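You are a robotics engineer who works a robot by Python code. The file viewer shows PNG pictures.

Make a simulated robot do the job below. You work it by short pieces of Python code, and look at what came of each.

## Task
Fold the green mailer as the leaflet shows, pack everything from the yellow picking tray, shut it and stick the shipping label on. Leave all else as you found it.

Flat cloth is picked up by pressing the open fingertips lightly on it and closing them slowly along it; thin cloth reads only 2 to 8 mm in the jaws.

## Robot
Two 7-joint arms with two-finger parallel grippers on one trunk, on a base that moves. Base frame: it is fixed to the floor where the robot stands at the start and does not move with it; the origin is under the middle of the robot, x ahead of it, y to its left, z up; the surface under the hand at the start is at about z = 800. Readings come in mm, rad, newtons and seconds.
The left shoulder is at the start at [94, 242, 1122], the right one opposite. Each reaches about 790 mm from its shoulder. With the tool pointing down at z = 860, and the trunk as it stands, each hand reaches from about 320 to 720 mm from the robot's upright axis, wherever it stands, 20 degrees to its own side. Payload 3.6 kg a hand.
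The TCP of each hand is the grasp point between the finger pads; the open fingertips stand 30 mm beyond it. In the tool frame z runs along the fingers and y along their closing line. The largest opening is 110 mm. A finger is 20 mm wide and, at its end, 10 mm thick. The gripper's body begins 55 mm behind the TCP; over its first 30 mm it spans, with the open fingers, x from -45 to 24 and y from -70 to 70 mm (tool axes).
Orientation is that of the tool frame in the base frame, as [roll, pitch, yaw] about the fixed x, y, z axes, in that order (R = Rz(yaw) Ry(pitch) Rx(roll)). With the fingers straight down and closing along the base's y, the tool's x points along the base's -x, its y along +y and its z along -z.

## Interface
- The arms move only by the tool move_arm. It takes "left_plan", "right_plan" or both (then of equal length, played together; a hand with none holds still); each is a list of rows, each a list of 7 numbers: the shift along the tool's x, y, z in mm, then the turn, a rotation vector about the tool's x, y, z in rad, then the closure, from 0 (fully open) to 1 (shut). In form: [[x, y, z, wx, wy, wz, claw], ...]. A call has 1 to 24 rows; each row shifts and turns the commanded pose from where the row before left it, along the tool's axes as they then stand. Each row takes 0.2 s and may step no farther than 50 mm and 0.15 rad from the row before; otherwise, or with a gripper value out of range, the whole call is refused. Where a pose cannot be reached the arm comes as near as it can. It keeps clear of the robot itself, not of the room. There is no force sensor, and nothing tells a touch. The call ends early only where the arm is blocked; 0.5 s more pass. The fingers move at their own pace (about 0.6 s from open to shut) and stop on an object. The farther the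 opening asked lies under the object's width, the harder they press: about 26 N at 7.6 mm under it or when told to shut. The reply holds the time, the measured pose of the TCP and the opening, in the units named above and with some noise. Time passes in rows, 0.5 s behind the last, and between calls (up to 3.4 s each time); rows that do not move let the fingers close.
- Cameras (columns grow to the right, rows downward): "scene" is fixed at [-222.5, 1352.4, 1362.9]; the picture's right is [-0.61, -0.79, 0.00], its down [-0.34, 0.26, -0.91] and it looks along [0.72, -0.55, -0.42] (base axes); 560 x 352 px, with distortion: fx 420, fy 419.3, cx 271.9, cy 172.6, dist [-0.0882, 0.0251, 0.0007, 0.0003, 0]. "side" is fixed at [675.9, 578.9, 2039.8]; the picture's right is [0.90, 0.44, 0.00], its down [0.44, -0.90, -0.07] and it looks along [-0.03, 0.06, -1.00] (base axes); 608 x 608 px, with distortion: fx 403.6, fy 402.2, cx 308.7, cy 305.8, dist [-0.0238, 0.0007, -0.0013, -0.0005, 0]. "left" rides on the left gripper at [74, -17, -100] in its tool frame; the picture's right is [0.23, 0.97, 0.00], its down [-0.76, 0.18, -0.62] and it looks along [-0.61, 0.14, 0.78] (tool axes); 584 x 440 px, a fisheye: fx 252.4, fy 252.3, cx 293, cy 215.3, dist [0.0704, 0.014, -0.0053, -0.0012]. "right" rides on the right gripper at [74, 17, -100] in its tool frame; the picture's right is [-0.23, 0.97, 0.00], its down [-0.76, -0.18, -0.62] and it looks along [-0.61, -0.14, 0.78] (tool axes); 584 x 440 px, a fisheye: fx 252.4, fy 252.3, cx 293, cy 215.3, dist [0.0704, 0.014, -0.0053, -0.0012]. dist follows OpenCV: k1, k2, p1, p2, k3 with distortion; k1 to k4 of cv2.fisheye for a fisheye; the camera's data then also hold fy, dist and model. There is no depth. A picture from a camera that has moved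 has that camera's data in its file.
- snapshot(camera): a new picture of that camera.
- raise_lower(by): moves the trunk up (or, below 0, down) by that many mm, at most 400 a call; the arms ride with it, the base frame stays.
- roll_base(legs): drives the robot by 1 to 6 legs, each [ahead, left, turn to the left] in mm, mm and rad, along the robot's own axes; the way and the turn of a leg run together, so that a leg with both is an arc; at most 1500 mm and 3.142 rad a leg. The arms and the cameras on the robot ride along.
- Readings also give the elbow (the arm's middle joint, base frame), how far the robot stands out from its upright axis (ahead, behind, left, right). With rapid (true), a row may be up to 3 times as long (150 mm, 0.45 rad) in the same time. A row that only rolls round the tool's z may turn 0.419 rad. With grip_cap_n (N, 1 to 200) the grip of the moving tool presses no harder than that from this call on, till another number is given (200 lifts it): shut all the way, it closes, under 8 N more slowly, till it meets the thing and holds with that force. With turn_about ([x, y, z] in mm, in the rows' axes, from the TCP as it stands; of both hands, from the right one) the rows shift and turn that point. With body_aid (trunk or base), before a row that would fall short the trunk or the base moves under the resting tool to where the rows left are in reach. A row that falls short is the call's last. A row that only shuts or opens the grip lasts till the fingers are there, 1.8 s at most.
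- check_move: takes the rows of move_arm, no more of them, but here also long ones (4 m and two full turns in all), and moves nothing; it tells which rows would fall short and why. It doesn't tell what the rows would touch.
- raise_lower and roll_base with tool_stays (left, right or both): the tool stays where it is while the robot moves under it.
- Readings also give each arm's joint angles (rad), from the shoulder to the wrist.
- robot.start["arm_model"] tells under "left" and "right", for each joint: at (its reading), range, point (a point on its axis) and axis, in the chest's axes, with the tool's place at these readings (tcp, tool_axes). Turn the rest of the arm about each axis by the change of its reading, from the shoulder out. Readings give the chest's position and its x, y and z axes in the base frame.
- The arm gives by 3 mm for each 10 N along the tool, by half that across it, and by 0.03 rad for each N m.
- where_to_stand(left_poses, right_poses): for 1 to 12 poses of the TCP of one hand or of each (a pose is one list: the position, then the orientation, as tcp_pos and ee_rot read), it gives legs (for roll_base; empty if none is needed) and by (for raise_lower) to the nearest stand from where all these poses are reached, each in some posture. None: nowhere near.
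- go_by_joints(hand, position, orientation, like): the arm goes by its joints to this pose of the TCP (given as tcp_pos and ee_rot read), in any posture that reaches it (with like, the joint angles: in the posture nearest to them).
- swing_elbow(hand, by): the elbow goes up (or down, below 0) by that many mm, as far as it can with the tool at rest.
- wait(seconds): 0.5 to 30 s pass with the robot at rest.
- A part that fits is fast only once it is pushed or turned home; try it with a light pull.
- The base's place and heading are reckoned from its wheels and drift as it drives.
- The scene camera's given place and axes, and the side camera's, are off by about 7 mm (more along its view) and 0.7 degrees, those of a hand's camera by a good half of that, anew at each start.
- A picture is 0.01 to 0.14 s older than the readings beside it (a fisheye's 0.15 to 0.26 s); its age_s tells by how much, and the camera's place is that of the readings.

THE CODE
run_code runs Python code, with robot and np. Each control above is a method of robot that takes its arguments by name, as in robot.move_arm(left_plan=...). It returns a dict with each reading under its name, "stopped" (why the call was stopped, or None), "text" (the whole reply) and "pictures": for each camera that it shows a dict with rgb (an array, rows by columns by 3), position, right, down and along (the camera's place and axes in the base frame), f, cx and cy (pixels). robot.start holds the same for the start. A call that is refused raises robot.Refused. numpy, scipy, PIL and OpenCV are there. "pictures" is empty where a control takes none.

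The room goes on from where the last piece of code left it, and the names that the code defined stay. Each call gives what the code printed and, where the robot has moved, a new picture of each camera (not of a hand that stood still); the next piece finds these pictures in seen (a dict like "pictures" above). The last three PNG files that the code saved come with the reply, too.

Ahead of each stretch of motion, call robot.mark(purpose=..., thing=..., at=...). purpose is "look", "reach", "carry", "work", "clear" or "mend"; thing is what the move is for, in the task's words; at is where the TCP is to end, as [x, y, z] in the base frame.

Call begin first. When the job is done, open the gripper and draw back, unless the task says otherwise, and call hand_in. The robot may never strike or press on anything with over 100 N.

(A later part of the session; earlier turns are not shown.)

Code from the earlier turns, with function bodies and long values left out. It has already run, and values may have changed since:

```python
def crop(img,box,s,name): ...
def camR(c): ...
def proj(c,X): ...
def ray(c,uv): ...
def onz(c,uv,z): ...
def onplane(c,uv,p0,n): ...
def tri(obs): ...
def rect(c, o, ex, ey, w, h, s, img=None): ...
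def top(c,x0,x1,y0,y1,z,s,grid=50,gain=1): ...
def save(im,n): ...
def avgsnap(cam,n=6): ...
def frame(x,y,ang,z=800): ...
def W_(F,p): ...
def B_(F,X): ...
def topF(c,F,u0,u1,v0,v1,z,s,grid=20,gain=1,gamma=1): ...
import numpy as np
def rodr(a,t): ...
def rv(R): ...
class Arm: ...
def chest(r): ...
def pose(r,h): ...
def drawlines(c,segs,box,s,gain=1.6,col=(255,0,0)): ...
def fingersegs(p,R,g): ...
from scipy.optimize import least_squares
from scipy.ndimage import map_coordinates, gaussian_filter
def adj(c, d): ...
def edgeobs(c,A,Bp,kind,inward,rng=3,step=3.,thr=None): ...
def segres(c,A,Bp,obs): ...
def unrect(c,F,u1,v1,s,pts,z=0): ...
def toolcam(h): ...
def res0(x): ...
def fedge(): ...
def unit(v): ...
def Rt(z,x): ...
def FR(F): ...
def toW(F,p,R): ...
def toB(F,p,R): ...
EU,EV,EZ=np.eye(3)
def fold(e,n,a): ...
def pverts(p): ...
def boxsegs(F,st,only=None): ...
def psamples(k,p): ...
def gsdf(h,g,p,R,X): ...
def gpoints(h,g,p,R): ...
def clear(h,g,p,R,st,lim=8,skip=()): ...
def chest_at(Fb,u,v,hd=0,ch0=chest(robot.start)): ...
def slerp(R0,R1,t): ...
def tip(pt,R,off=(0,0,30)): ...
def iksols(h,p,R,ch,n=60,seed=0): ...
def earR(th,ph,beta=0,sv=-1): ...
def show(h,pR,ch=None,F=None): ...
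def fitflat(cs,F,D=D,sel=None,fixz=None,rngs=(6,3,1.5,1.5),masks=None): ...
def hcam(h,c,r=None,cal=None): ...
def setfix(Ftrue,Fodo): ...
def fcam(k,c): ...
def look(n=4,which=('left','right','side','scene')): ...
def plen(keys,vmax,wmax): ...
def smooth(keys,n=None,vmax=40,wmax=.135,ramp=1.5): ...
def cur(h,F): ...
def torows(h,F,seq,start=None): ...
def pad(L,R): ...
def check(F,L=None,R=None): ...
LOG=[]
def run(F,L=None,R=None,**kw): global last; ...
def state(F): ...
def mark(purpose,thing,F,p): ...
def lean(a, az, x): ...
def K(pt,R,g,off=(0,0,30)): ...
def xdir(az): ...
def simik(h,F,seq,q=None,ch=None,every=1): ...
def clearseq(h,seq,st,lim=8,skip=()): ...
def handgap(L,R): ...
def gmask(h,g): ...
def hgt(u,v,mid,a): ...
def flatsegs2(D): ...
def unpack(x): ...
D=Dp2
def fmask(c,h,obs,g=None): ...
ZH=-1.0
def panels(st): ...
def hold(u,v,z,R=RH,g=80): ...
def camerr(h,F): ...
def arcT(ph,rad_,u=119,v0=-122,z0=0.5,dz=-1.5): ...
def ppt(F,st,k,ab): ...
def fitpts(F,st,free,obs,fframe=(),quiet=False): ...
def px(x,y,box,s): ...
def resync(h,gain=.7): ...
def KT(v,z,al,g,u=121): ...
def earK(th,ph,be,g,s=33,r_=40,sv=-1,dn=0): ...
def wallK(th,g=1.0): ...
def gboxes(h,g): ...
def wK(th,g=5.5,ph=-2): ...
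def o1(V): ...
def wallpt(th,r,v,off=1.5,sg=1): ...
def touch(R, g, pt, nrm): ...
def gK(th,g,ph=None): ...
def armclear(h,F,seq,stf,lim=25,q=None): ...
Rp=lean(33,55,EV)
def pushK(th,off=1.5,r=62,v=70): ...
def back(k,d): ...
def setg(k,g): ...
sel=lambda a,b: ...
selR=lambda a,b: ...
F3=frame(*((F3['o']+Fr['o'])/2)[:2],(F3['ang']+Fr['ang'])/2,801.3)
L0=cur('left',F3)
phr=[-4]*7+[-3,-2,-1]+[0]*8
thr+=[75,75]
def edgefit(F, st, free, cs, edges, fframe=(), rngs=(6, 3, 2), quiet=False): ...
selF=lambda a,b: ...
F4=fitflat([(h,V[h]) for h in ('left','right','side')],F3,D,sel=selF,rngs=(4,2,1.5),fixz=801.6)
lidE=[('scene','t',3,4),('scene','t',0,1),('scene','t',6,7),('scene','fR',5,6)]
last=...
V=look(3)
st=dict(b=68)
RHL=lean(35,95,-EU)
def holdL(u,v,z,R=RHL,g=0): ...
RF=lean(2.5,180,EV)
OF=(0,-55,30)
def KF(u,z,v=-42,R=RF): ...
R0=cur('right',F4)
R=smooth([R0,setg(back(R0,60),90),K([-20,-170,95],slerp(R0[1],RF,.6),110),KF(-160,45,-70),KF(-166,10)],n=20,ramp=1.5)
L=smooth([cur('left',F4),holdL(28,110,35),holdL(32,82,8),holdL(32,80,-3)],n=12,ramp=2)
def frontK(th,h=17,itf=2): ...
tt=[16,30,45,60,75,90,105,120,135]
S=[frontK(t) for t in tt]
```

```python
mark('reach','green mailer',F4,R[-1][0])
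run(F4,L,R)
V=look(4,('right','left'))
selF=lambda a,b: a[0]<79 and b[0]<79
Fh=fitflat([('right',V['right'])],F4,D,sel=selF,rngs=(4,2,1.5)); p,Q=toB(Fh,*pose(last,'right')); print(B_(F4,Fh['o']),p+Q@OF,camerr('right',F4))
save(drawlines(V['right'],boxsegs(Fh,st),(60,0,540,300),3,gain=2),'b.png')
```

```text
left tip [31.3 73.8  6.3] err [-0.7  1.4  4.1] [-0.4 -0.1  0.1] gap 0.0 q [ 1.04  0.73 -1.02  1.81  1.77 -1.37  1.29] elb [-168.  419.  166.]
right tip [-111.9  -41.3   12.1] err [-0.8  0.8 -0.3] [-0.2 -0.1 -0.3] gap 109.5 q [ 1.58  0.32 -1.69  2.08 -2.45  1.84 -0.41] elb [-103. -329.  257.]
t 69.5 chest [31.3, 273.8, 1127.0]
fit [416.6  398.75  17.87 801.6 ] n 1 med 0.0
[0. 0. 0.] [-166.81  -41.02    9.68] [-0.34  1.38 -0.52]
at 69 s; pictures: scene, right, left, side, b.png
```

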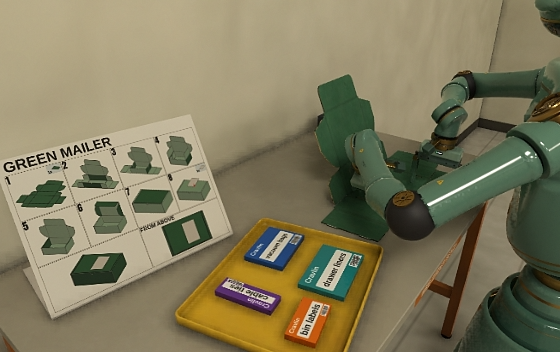

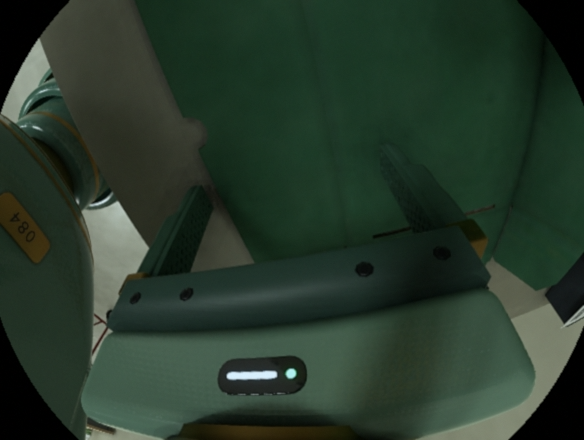

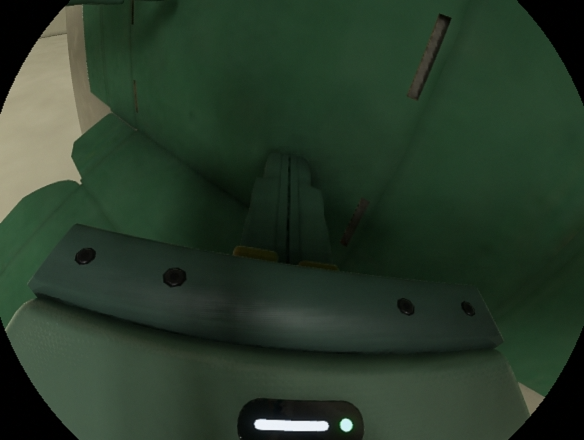

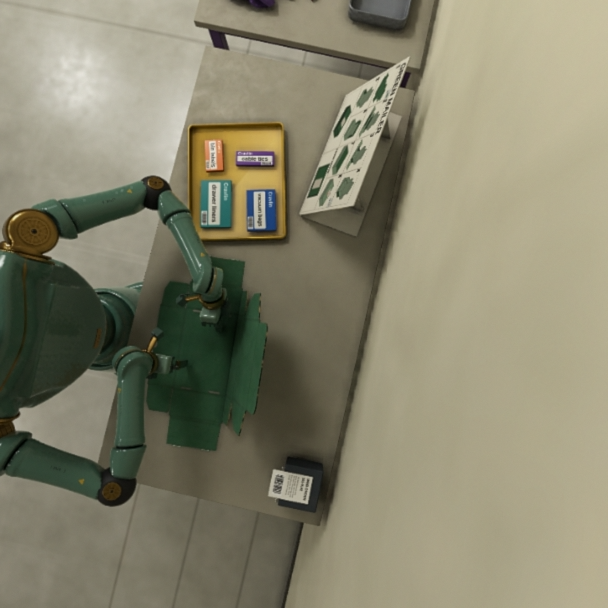

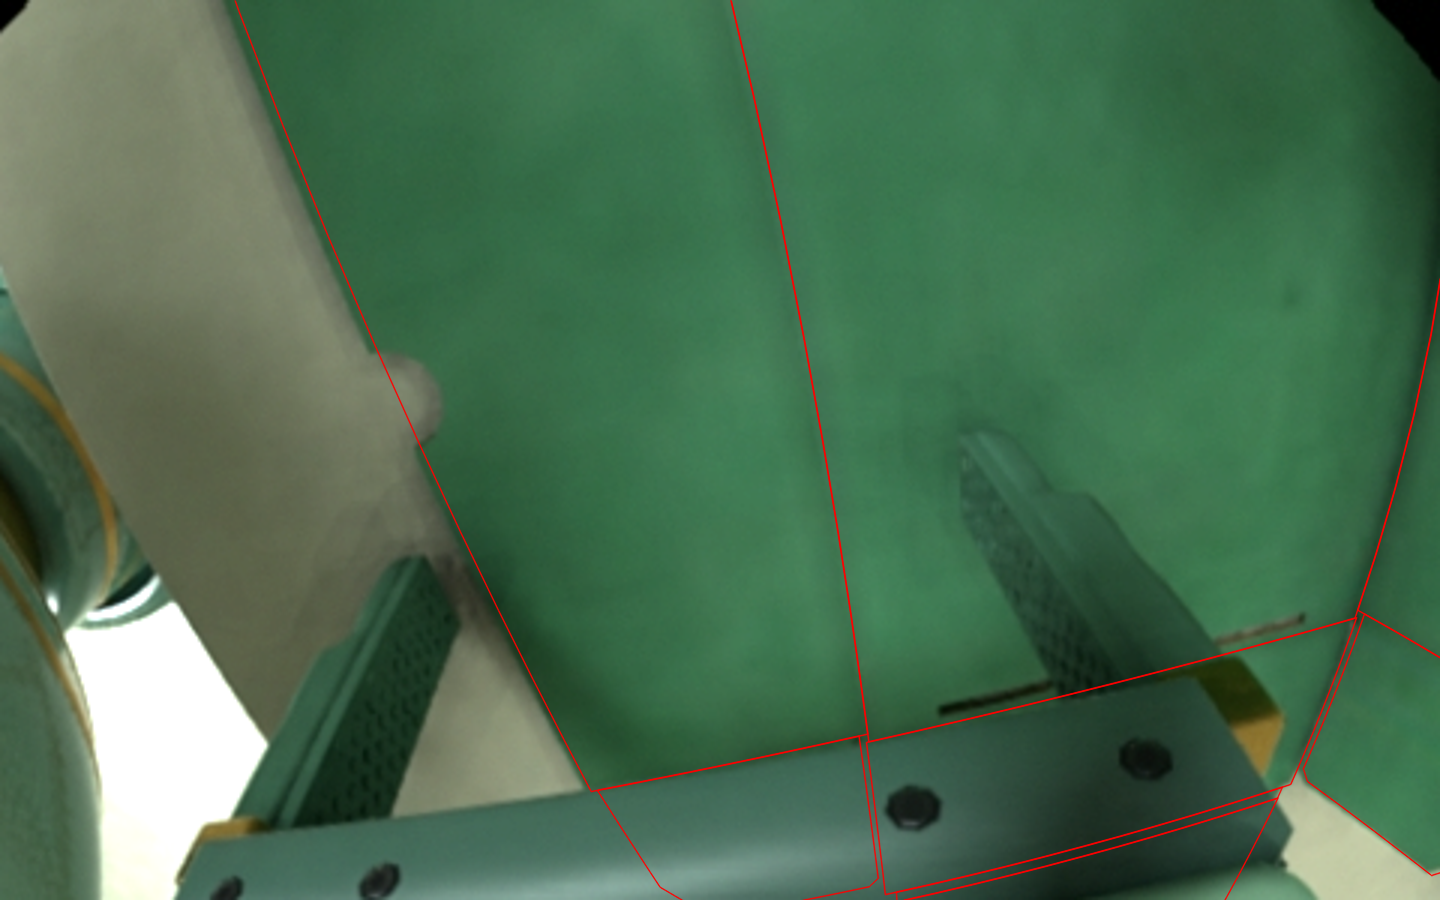

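```python
resync('right',.9)
def arcF(th,rad_=78.2):
    e,n=fold(-EU,EZ,th); P=np.array([-81.3,0,ZH])+e*rad_-n*.6; return KF(P[0],P[2])
R=[KF(-166,4),KF(-165.5,-2.9),KF(-162.5,-2.9),KF(-159.5,-2.9)]+[arcF(t) for t in (0,2.5,6,11,17,22,25)]
L=[holdL(32,80,-4.4)]
mark('work','green mailer',F4,R[-1][0])
run(F4,L,R)
V=look(4,('right',))
save(drawlines(V['right'],boxsegs(F4,dict(b=68,f=25)),(60,0,540,300),3,gain=2),'b.png')
```

```text
left tip [33.1 73.1  4.7] err [1.  0.6 3.8] [-0.4 -0.4  0.2] gap 0.0 q [ 1.04  0.73 -1.02  1.81  1.77 -1.37  1.29] elb [-168.  419.  166.]
right tip [-96.3 -42.4  32.6] err [ 1.3 -0.5 -1.3] [ 0.1  0.1 -0.1] gap 109.5 q [ 1.63  0.32 -1.66  2.05 -2.39  1.85 -0.47] elb [-101. -329.  273.]
t 72.2 chest [31.4, 273.7, 1126.9]
at 72 s; pictures: scene, right, side, b.png
```

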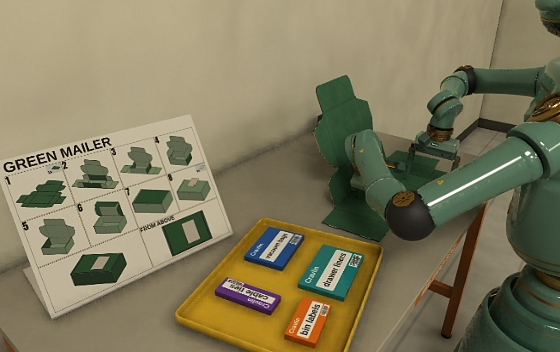

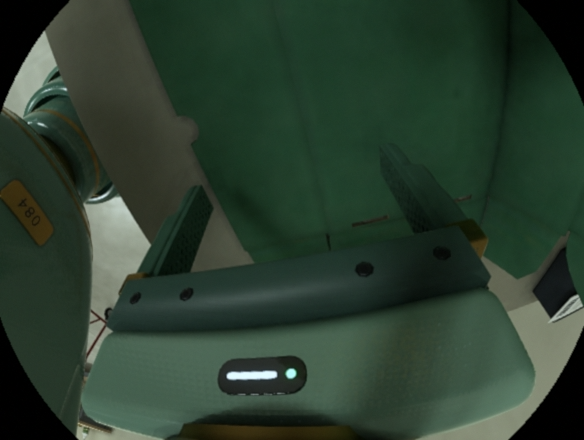

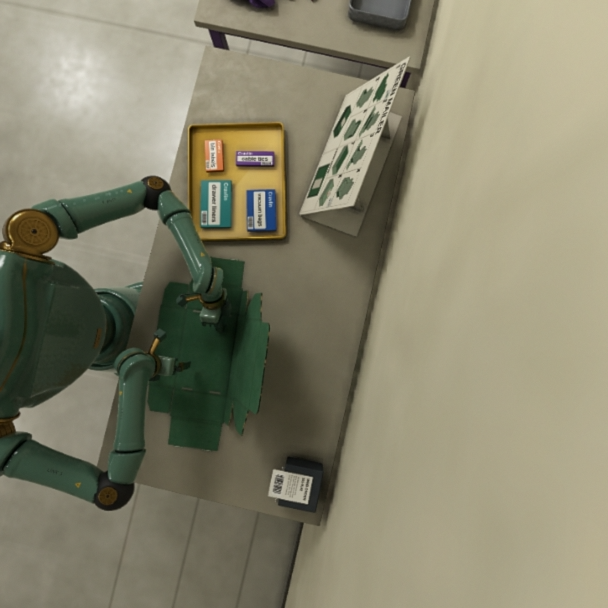

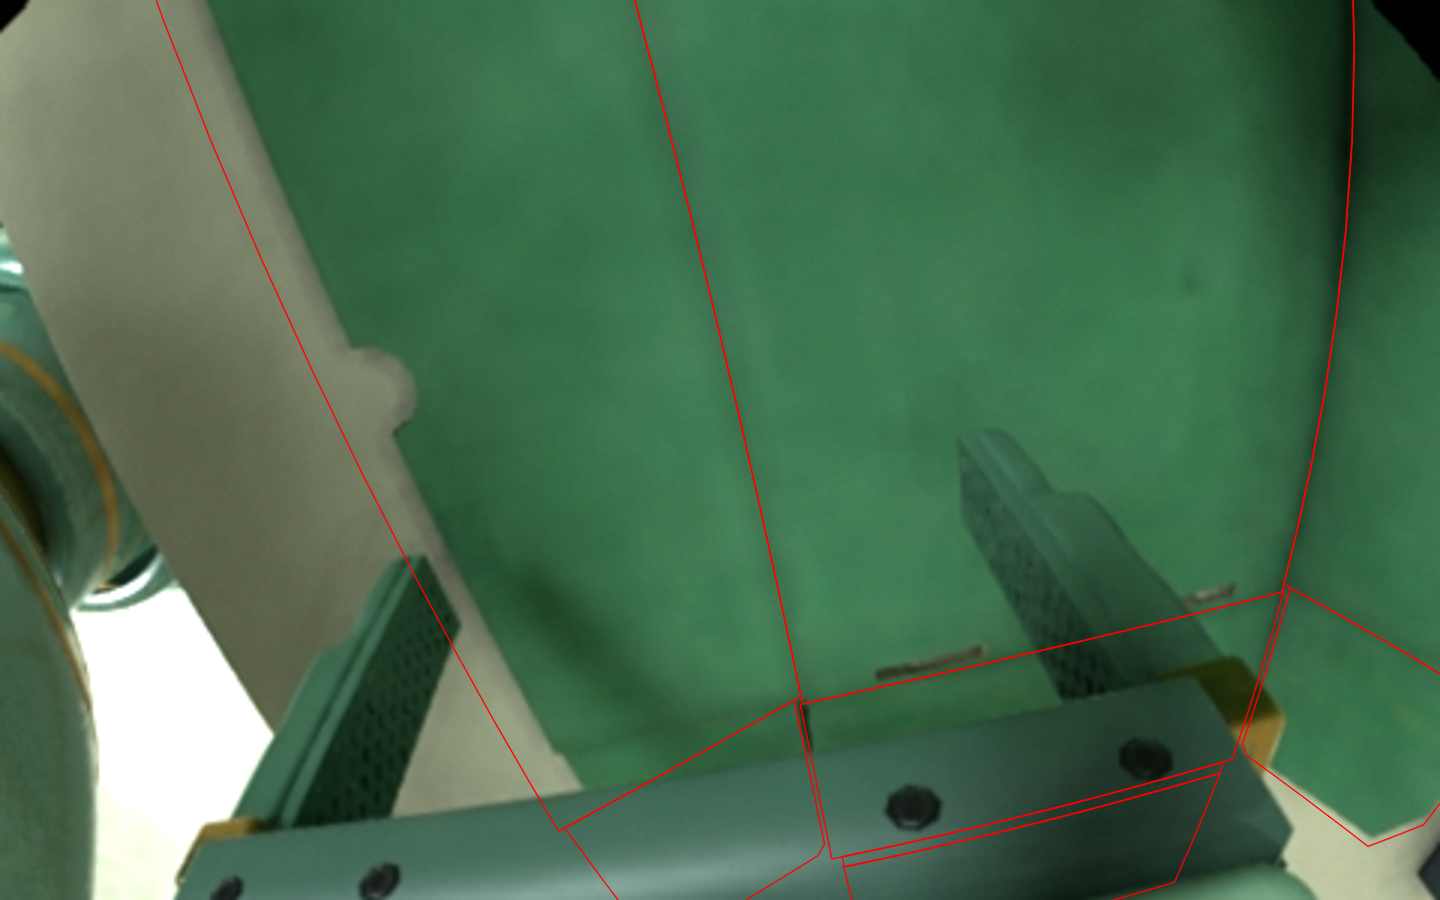

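```python
V=look(8)
def edgeobs(c,A,Bp,kind,inward,rng=3,step=3.,thr=None):
    if '_g' not in c:
        im=c['rgb'].astype(float)+6; c['_g']=gaussian_filter(np.log(im[...,1]/im[...,0])*60,0.6); c['_l']=gaussian_filter(np.log(im[...,1])*60,0.8)
    H_,W__=c['_g'].shape; out=[]; Ln=np.linalg.norm(Bp-A); d=(Bp-A)/Ln; n=int(np.clip(Ln/6,3,24))
    for t in (np.arange(n)+.5)/n:
        X=A+(Bp-A)*t; p0,p1,p2=proj(c,np.array([X,X+d,X+inward]))
        if not(8<p0[0]<W__-8 and 8<p0[1]<H_-8) or min(p1[0],p2[0])<-5000: continue
        tg=(p1-p0)/np.linalg.norm(p1-p0); nr=np.array([-tg[1],tg[0]]); nr*=np.sign(nr@(p2-p0)); w=10 if kind else int(np.clip(25*abs(nr@(p2-p0)),10,45))
        ss=np.arange(-rng-w/10,rng+w/10+.01,.1); pts=p0+ss[:,None,None]*nr+np.array([-2,0,2])[None,:,None]*tg
        f=map_coordinates(c['_g'] if kind else c['_l'],[pts[...,1],pts[...,0]],order=3,prefilter=False,mode='nearest').mean(1)
        g=(f[2*w:]-f[:-2*w]) if kind else (f[2*w:]+f[:-2*w]-2*f[w:-w]); i=np.argmax(g)
        if 0<i<len(g)-1 and g[i]>(thr or (8 if kind else 2.5)): out.append(p0+ss[i+w]*nr)
    return np.array(out).reshape(-1,2)
selB=lambda a,b: (max(a[0],b[0])<79 and min(a[0],b[0])>-83)
Fs_=fitflat([('side',V['side'])],F4,D,sel=selF,rngs=(2,1.5),fixz=801.6); print(B_(F4,Fs_['o']))
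Fl=fitflat([('left',V['left'])],F4,D,sel=selB,rngs=(5,3,3,2)); print(B_(F4,Fl['o'])); p,Q=toB(Fl,*pose(last,'left')); print('holder corner',p+Q@[0,9,30],p+Q@[0,-9,30])
save(drawlines(V['left'],boxsegs(Fl,st),(0,0,584,330),2.6,gain=2.5),'a.png')
save(drawlines(V['scene'],boxsegs(F4,st),(330,130,470,250),8,gain=2),'b.png')
Fx,sx=edgefit(Fs_,dict(f=2),['f'],V,[('right','f',(80.2,-115,1),(80.2,-15,1)),('right','f',(80.2,15,1),(80.2,115,1))],rngs=(10,4,2))
```

```text
fit [419.58 398.54  18.84 801.6 ] n 108 med 0.33
[ 2.77 -1.12 -0.  ]
fit [415.41 402.34  18.73 801.02] n 29 med 0.06
[-0.02  3.78 -0.58]
holder corner [34.41 76.13  0.05] [33.88 61.44 10.44]
{'f': 2.3} [0. 0. 0.] 18.84 n 24 med 0.39
at 72 s; pictures: a.png, b.png
```

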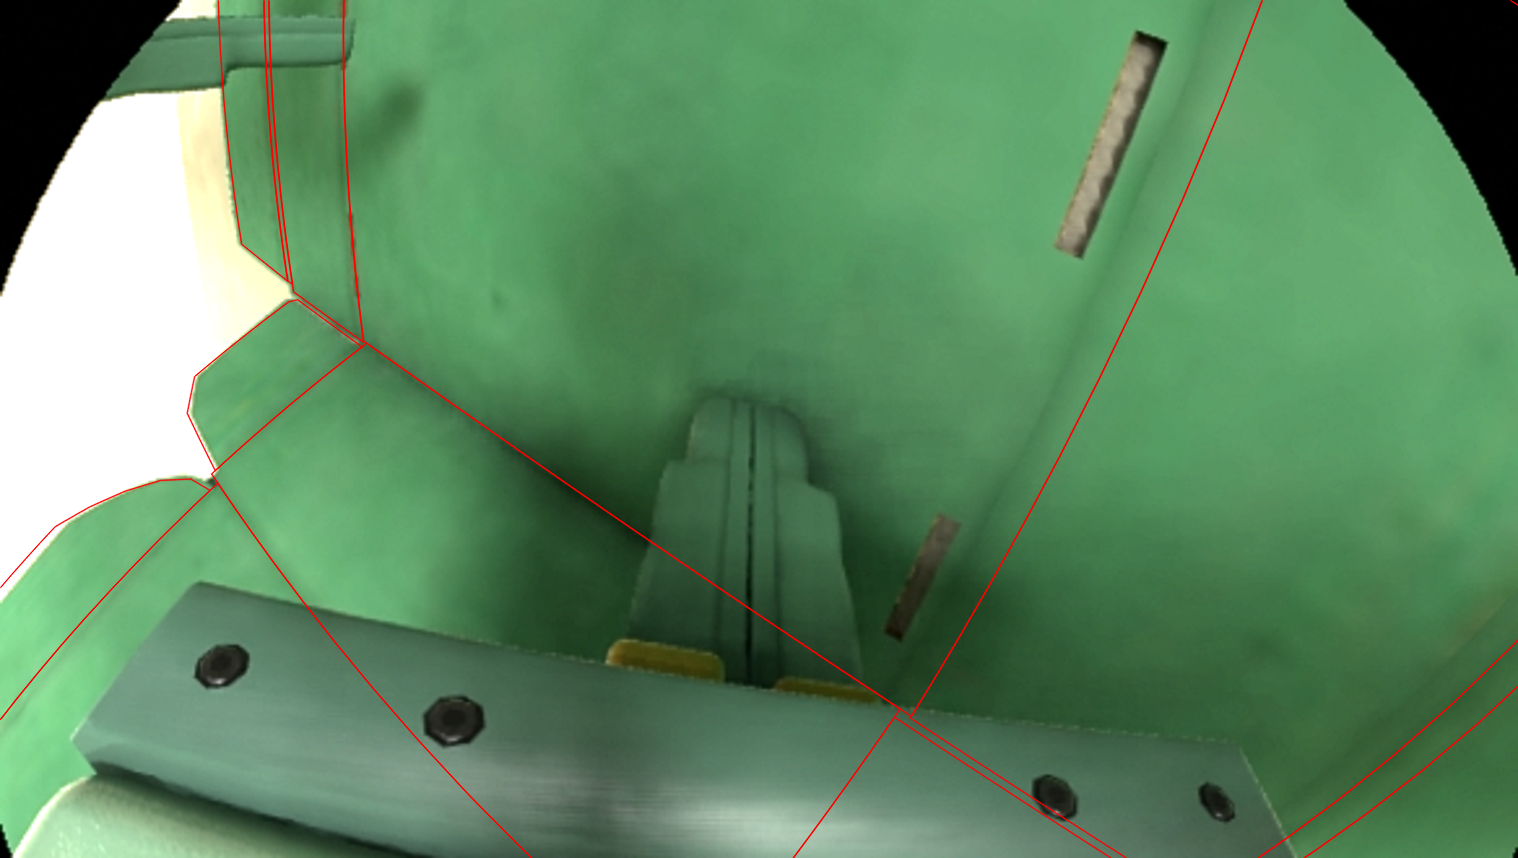

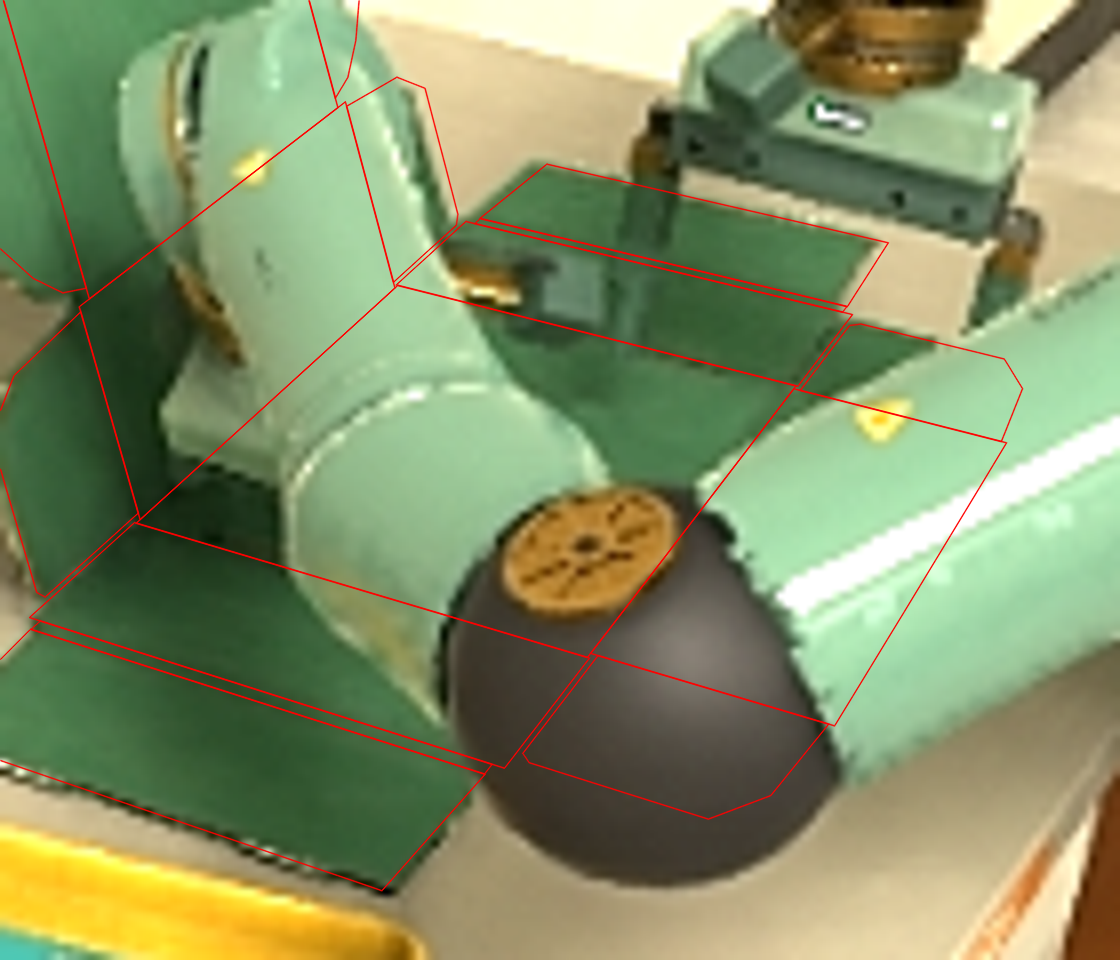

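```python
Fg=frame(*W_(F4,[1.5,-.5,0])[:2],18.8,801.6)
selB2=lambda a,b: (max(a[0],b[0])<83 and min(a[0],b[0])>-83)
Fr=fitflat([('right',V['right'])],Fg,D,sel=selB2,rngs=(3,3,2)); print(B_(F4,Fr['o']))
F5=fitflat([(k,V[k]) for k in('right','side','left')],Fg,D,sel=selB2,rngs=(3,2,2),fixz=801.6); print(B_(F4,F5['o']))
Fx,sx=edgefit(F5,dict(f=2),['f'],V,[('right','f',(80.2,-115,1),(80.2,-15,1)),('right','f',(80.2,15,1),(80.2,115,1))],rngs=(10,4,2))
Fx,sx=edgefit(F5,dict(f=2,b=67),['f','b'],V,[('scene','eFR',3,4),('scene','eFR',2,3)]+lidE,rngs=(4,2))
save(drawlines(V['right'],boxsegs(F5,dict(b=67,f=0)),(60,0,584,330),2.8,gain=2.2),'b.png')
print([ (np.round(toB(F5,*pose(r,'right'))[0]-toB(F5,*c['right'])[0],1)) for c,r in LOG[-4:]],camerr('right',F5))
```

```text
fit [416.72 397.33  18.51 799.35] n 34 med 0.15
[-0.32 -1.39 -2.25]
fit [416.8  397.24  18.62 801.6 ] n 153 med 0.38
[-0.27 -1.5  -0.  ]
{'f': -2.5} [0. 0. 0.] 18.62 n 25 med 0.1
{'f': -1.1, 'b': 65.3} [0. 0. 0.] 18.62 n 52 med 0.59
[array([-0.7, -3. ,  0. ]), array([-0.7, -0.4,  0.6]), array([-0.8,  0.8, -0.3]), array([ 1.2, -0.5, -1.3])] [ 2.32 -0.11 -0.52]
at 72 s; pictures: b.png
```

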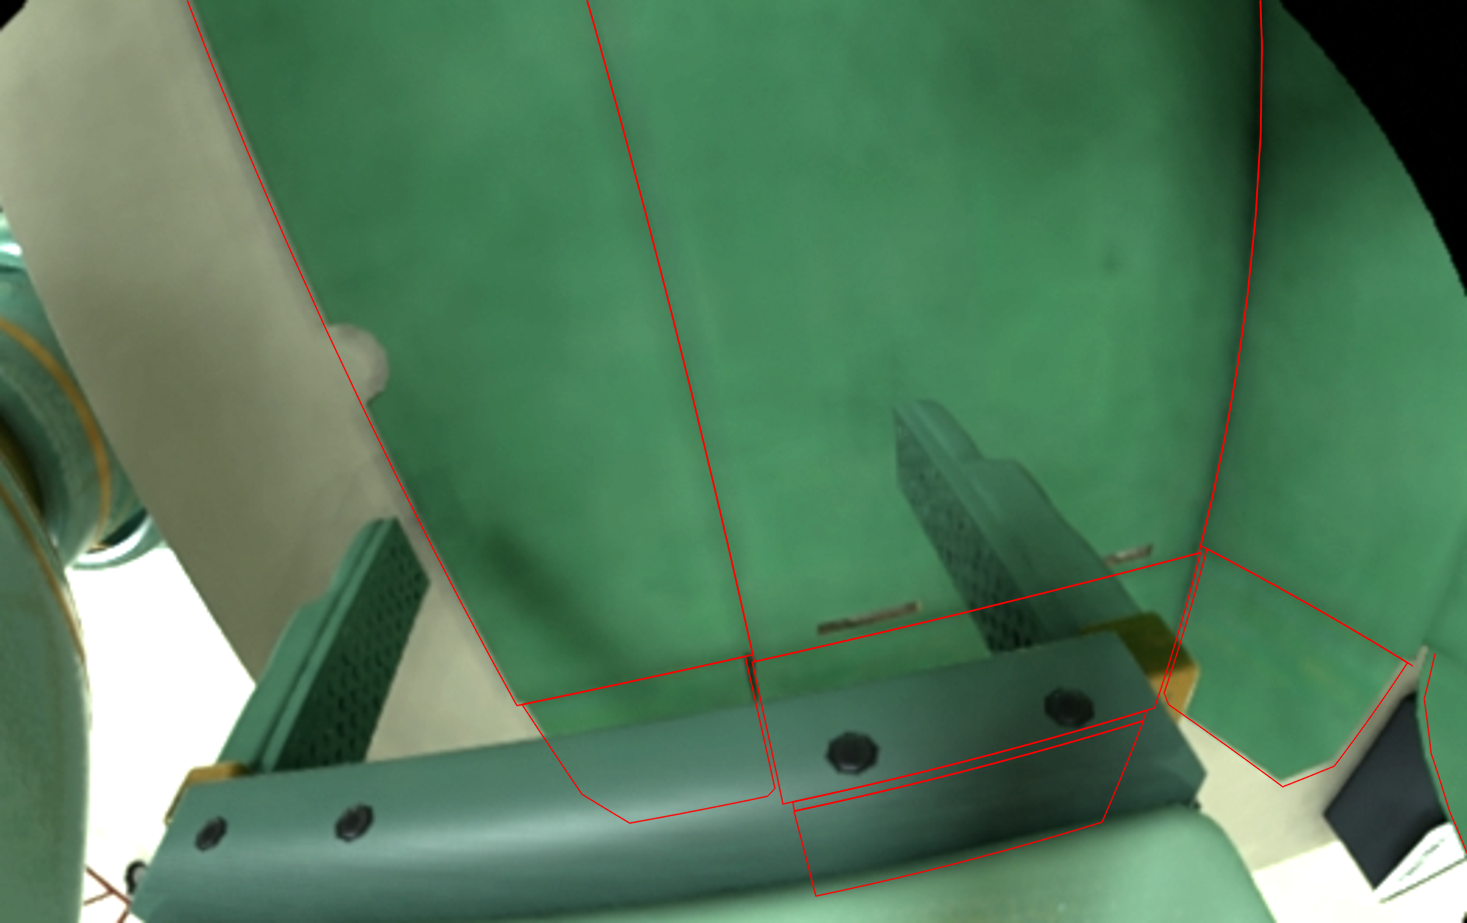

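```python
resync('right',.7)
Lc=cur('left',F5); L=[(Lc[0]-[0,0,1.5],Lc[1],0),(Lc[0]-[0,0,3],Lc[1],0)]
def arcF(th,itf,v=28,ln=0.):
    e,n=fold(-EU,EZ,th); P=np.array([-81.3,0,ZH])+e*(80.2-itf)-n*.6; return KF(P[0],P[2],v,lean(2.5-ln,180,EV))
R=smooth([cur('right',F5),KF(-165,14,10),KF(-167,4,28)],n=5,ramp=1)+[KF(-166,-3.8,28),KF(-162,-4,28),KF(-157,-4,28),KF(-157,-4,28)]+[arcF(0,4.5),arcF(2.5,4.6),arcF(5,4.7,ln=1),arcF(8,4.8,ln=2.5)]
print(handgap(L,R))
mark('mend','green mailer',F5,R[-1][0])
run(F5,L,R)
V=look(4,('right',))
Fx,sx=edgefit(F5,dict(f=8),['f'],V,[('right','f',(80.2,-115,1),(80.2,-15,1)),('right','f',(80.2,45,1),(80.2,115,1))],rngs=(10,4,2))
save(drawlines(V['right'],boxsegs(F5,dict(b=66,f=8)),(120,100,330,290),7,gain=2.5),'b.png')
```

```text
[54, 37, 20, 3, 4, 3, -1, -6, -6, -6, -6, -8, -7]
left tip [34.5 74.   4.2] err [1.1 0.5 6.3] [-0.4 -0.5  0.4] gap 0.0 q [ 1.03  0.73 -1.02  1.81  1.76 -1.36  1.28] elb [-164.  422.  163.]
right tip [-104.9   27.5   10.4] err [-3.6 -0.5  1.5] [-0.1  0.4  0.4] gap 110.0 q [ 1.56  0.1  -1.66  1.84 -2.39  1.84 -0.47] elb [ -95. -258.  253.]
t 75.2 chest [31.8, 273.2, 1126.7]
{'f': 7.0} [0. 0. 0.] 18.62 n 11 med 0.09
at 75 s; pictures: scene, right, side, b.png
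```

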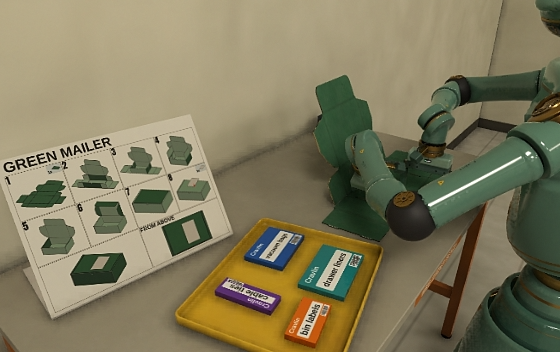

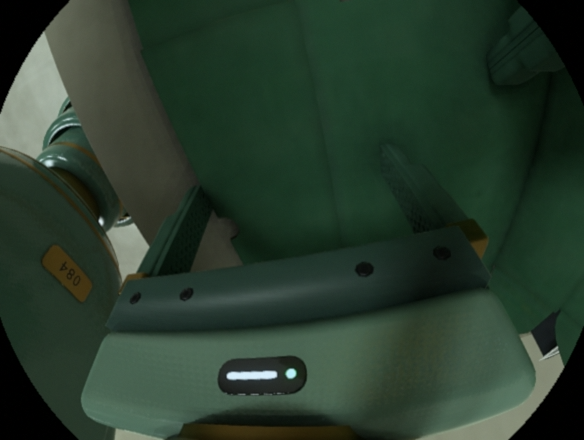

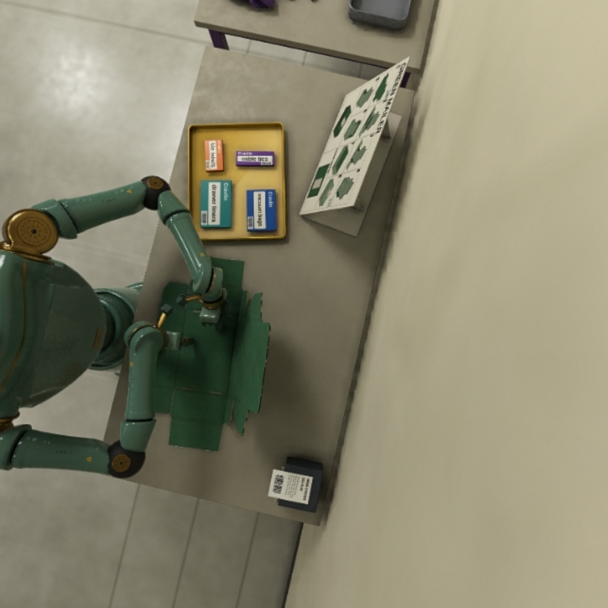

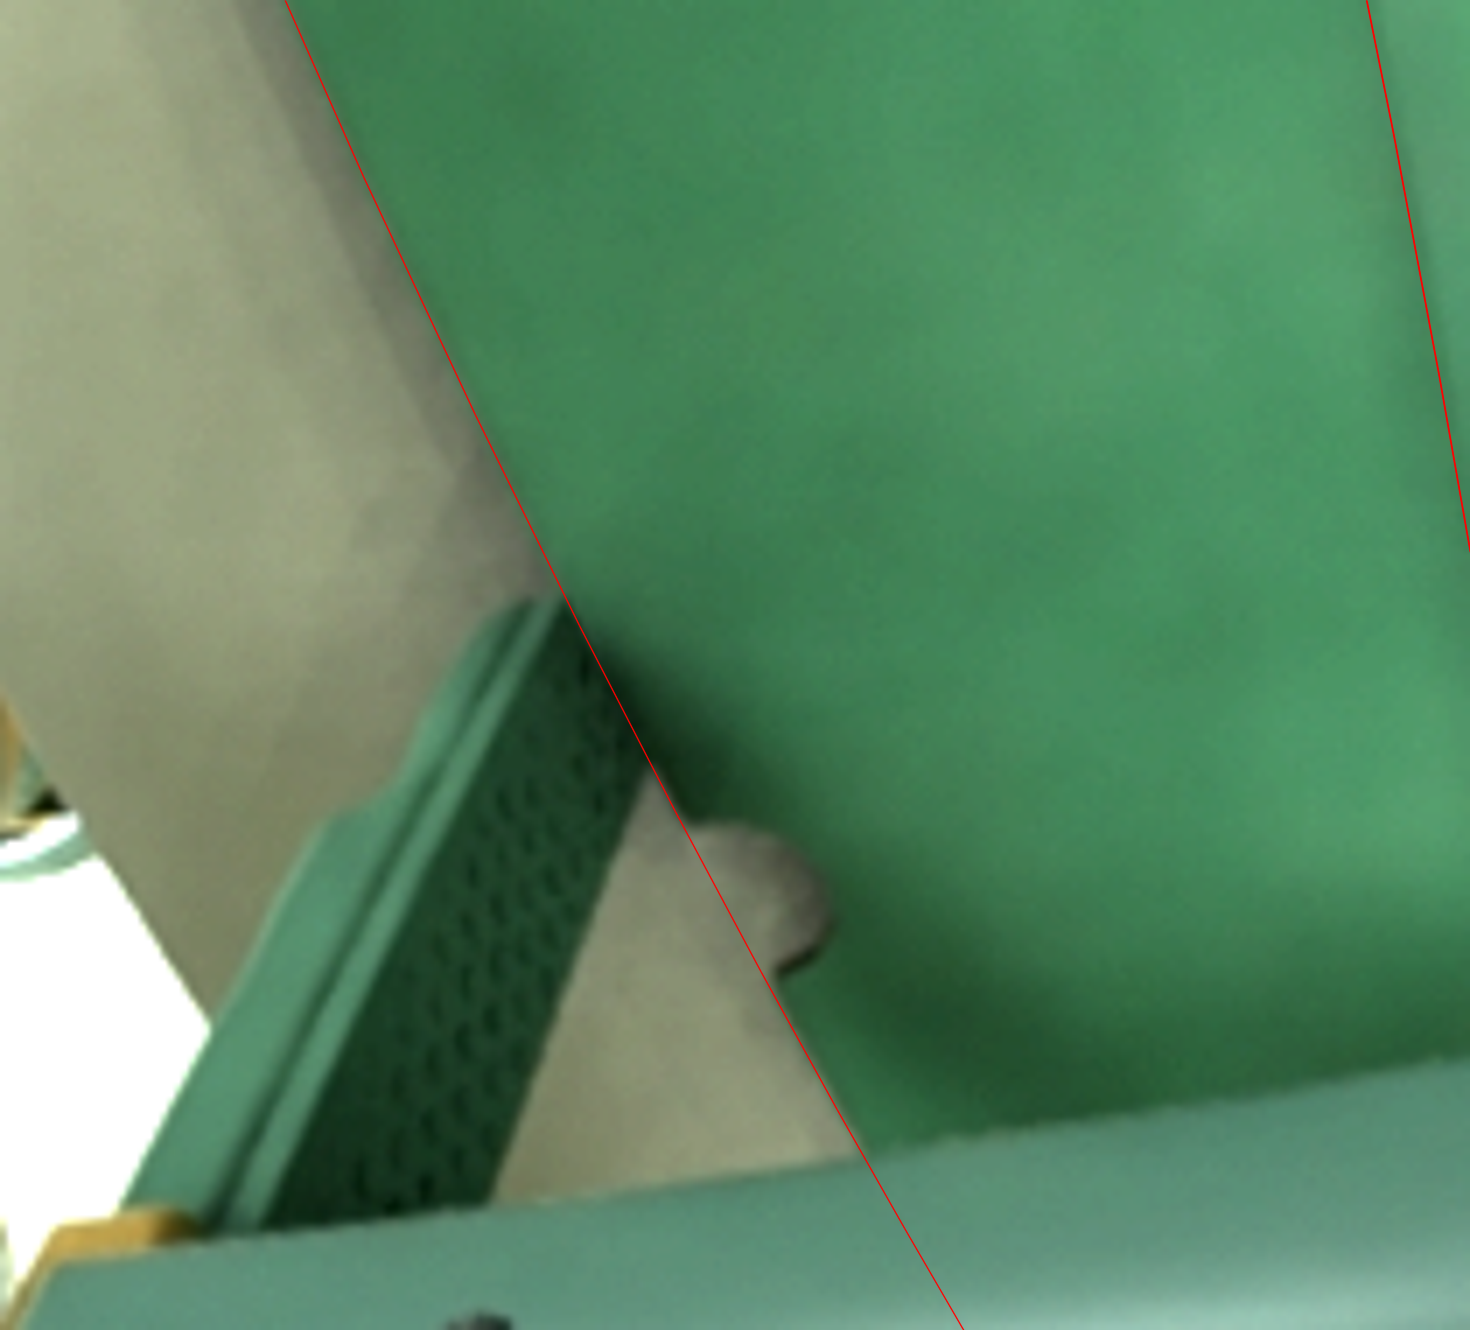

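```python
def handgap2(a,b):
    o={}
    for k,(c,e) in gboxes('right',b[2]).items():
        G=np.array(np.meshgrid(*[np.linspace(-1,1,7)]*3)).reshape(3,-1).T*e+c; d=gsdf('left',a[2],a[0],a[1],b[0]+G@b[1].T); j=min(d,key=d.get); o[k+'/'+j]=round(d[j])
    return dict(sorted(o.items(),key=lambda t:t[1])[:3])
Lc=cur('left',F5); print(handgap2(Lc,cur('right',F5)))
for ln in (0,.2,.35):
    print(ln,[handgap2(Lc,arcF(t,5,ln=2.5+ln*(t-8))) for t in (15,25,40,55)])
V=look(4,('side','scene'))
save(drawlines(V['side'],[],(130,270,250,370),10,gain=1.6),'a.png')
save(drawlines(V['scene'],[],(340,100,480,220),8,gain=1.6),'b.png')
```

```text
{'cam/cam': -7, 'strut/cam': 30, 'body/body': 35}
0 [{'cam/cam': -2, 'body/body': 33, 'strut/cam': 35}, {'cam/cam': 5, 'body/body': 30, 'fing+/body': 36}, {'cam/cam': 19, 'body/body': 28, 'fing+/body': 30}, {'fing+/body': 25, 'cam/wrist': 27, 'body/body': 31}]
0.2 [{'cam/cam': -4, 'body/body': 31, 'strut/cam': 34}, {'cam/cam': 1, 'body/body': 24, 'fing+/body': 33}, {'cam/cam': 9, 'body/body': 17, 'fing+/body': 26}, {'cam/neck': 12, 'body/body': 18, 'fing+/body': 25}]
0.35 [{'cam/cam': -5, 'body/body': 29, 'strut/cam': 33}, {'cam/cam': -2, 'body/body': 21, 'fing+/body': 31}, {'cam/cam': 3, 'body/body': 11, 'fing+/body': 25}, {'cam/body': 1, 'body/body': 11, 'strut/body': 19}]
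at 75 s; pictures: a.png, b.png
```

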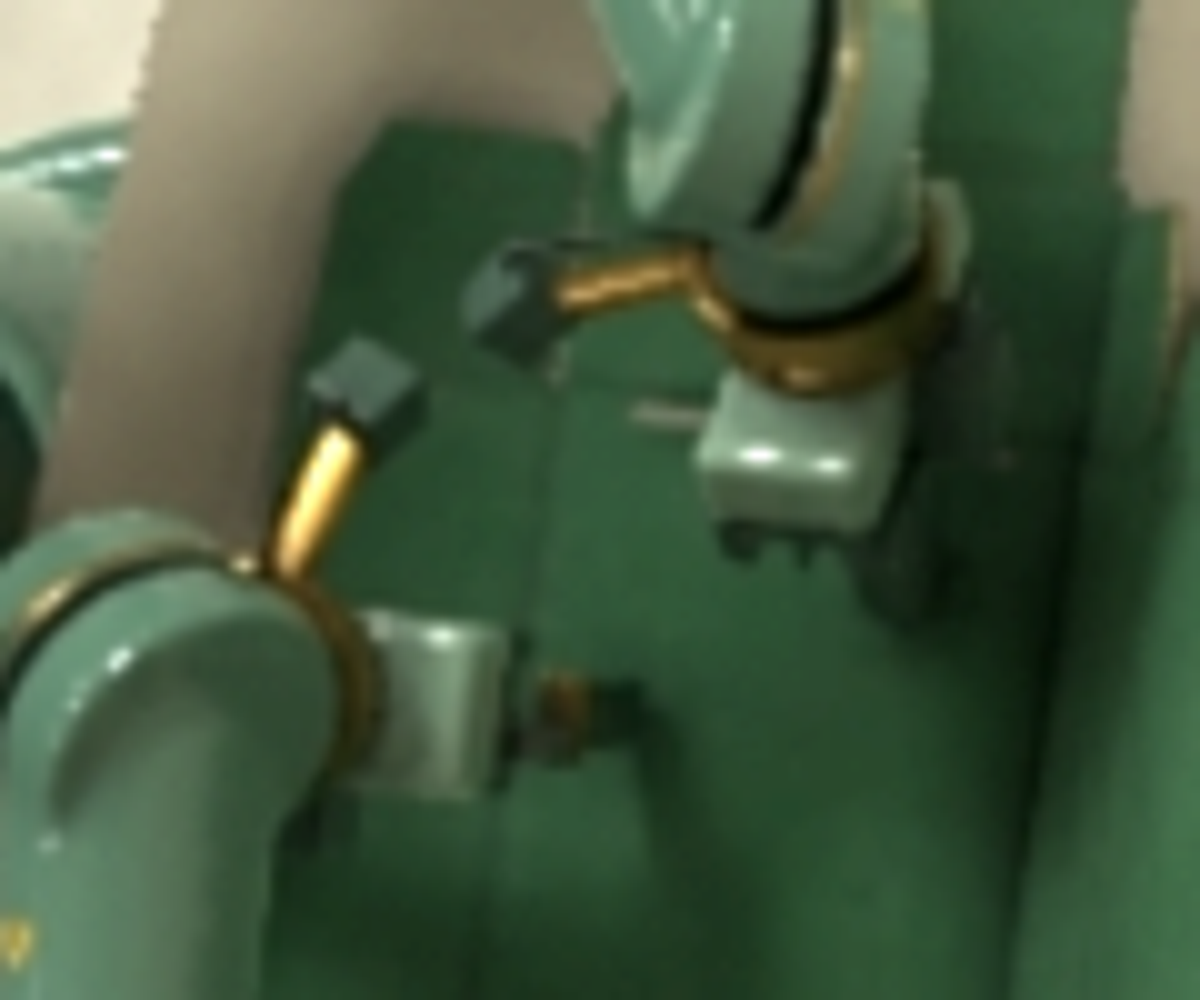

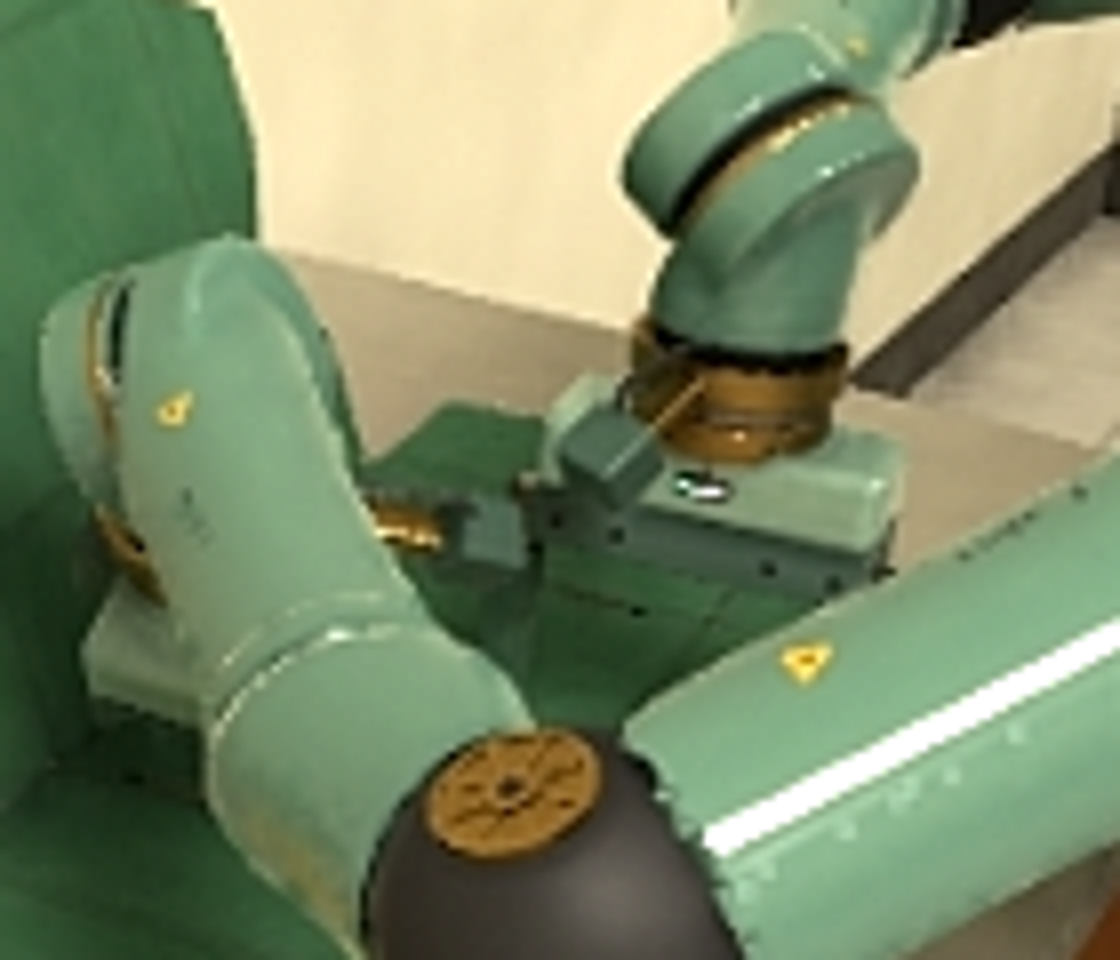

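```python
import inspect
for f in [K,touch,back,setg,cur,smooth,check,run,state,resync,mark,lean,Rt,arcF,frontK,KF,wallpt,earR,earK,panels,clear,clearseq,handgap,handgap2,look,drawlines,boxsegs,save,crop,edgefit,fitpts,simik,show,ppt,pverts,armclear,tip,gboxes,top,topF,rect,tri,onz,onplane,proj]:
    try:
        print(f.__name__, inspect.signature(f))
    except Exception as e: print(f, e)
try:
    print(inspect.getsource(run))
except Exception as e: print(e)
cs=look(2,['scene','side','left','right']) 
for k in cs: print(k, cs[k].keys())
```

```text
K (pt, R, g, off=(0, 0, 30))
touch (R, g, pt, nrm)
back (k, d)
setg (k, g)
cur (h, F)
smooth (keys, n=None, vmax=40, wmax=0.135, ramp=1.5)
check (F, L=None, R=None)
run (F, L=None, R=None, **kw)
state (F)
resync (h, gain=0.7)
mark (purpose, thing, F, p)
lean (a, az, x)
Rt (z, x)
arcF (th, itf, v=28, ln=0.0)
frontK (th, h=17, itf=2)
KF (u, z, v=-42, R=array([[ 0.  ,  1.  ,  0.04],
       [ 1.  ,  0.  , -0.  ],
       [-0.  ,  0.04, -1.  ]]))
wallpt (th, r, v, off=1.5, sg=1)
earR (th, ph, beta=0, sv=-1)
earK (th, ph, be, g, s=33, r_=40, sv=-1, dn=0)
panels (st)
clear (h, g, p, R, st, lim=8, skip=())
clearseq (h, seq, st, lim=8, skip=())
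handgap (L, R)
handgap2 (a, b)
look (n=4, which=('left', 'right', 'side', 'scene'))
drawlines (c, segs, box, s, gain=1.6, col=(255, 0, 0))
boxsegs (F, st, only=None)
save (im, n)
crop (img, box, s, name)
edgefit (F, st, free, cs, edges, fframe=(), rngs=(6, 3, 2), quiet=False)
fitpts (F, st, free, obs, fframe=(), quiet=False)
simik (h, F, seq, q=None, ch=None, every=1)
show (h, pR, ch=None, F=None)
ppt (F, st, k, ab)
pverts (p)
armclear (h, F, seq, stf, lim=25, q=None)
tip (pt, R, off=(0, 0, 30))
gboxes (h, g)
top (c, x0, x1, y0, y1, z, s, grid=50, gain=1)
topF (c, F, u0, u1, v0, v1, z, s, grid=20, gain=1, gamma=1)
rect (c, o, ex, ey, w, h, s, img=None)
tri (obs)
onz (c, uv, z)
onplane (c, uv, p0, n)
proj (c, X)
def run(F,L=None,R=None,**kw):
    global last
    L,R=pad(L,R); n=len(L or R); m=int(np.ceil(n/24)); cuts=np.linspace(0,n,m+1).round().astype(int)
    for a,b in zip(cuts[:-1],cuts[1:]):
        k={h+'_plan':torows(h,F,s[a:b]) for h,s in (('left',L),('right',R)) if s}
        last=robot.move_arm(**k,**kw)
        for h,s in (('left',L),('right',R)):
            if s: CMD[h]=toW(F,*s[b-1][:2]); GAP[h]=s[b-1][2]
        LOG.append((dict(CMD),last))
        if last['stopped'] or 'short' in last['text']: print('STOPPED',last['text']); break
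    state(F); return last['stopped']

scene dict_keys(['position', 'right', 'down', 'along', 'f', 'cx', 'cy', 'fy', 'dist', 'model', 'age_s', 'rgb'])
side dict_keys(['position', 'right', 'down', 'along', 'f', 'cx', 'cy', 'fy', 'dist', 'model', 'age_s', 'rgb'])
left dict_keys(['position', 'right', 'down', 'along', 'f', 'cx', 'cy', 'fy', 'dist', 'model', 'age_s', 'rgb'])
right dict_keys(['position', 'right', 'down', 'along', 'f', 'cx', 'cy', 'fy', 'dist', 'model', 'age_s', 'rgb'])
at 75 s; pictures: none, as the robot has not moved
```

```python
from PIL import Image
save(np.hstack([cs['left']['rgb'],cs['right']['rgb']]),'hands.png')
save(cs['side']['rgb'],'side.png'); save(cs['scene']['rgb'],'scene.png')
```

```text
at 75 s; pictures: hands.png, side.png, scene.png
```

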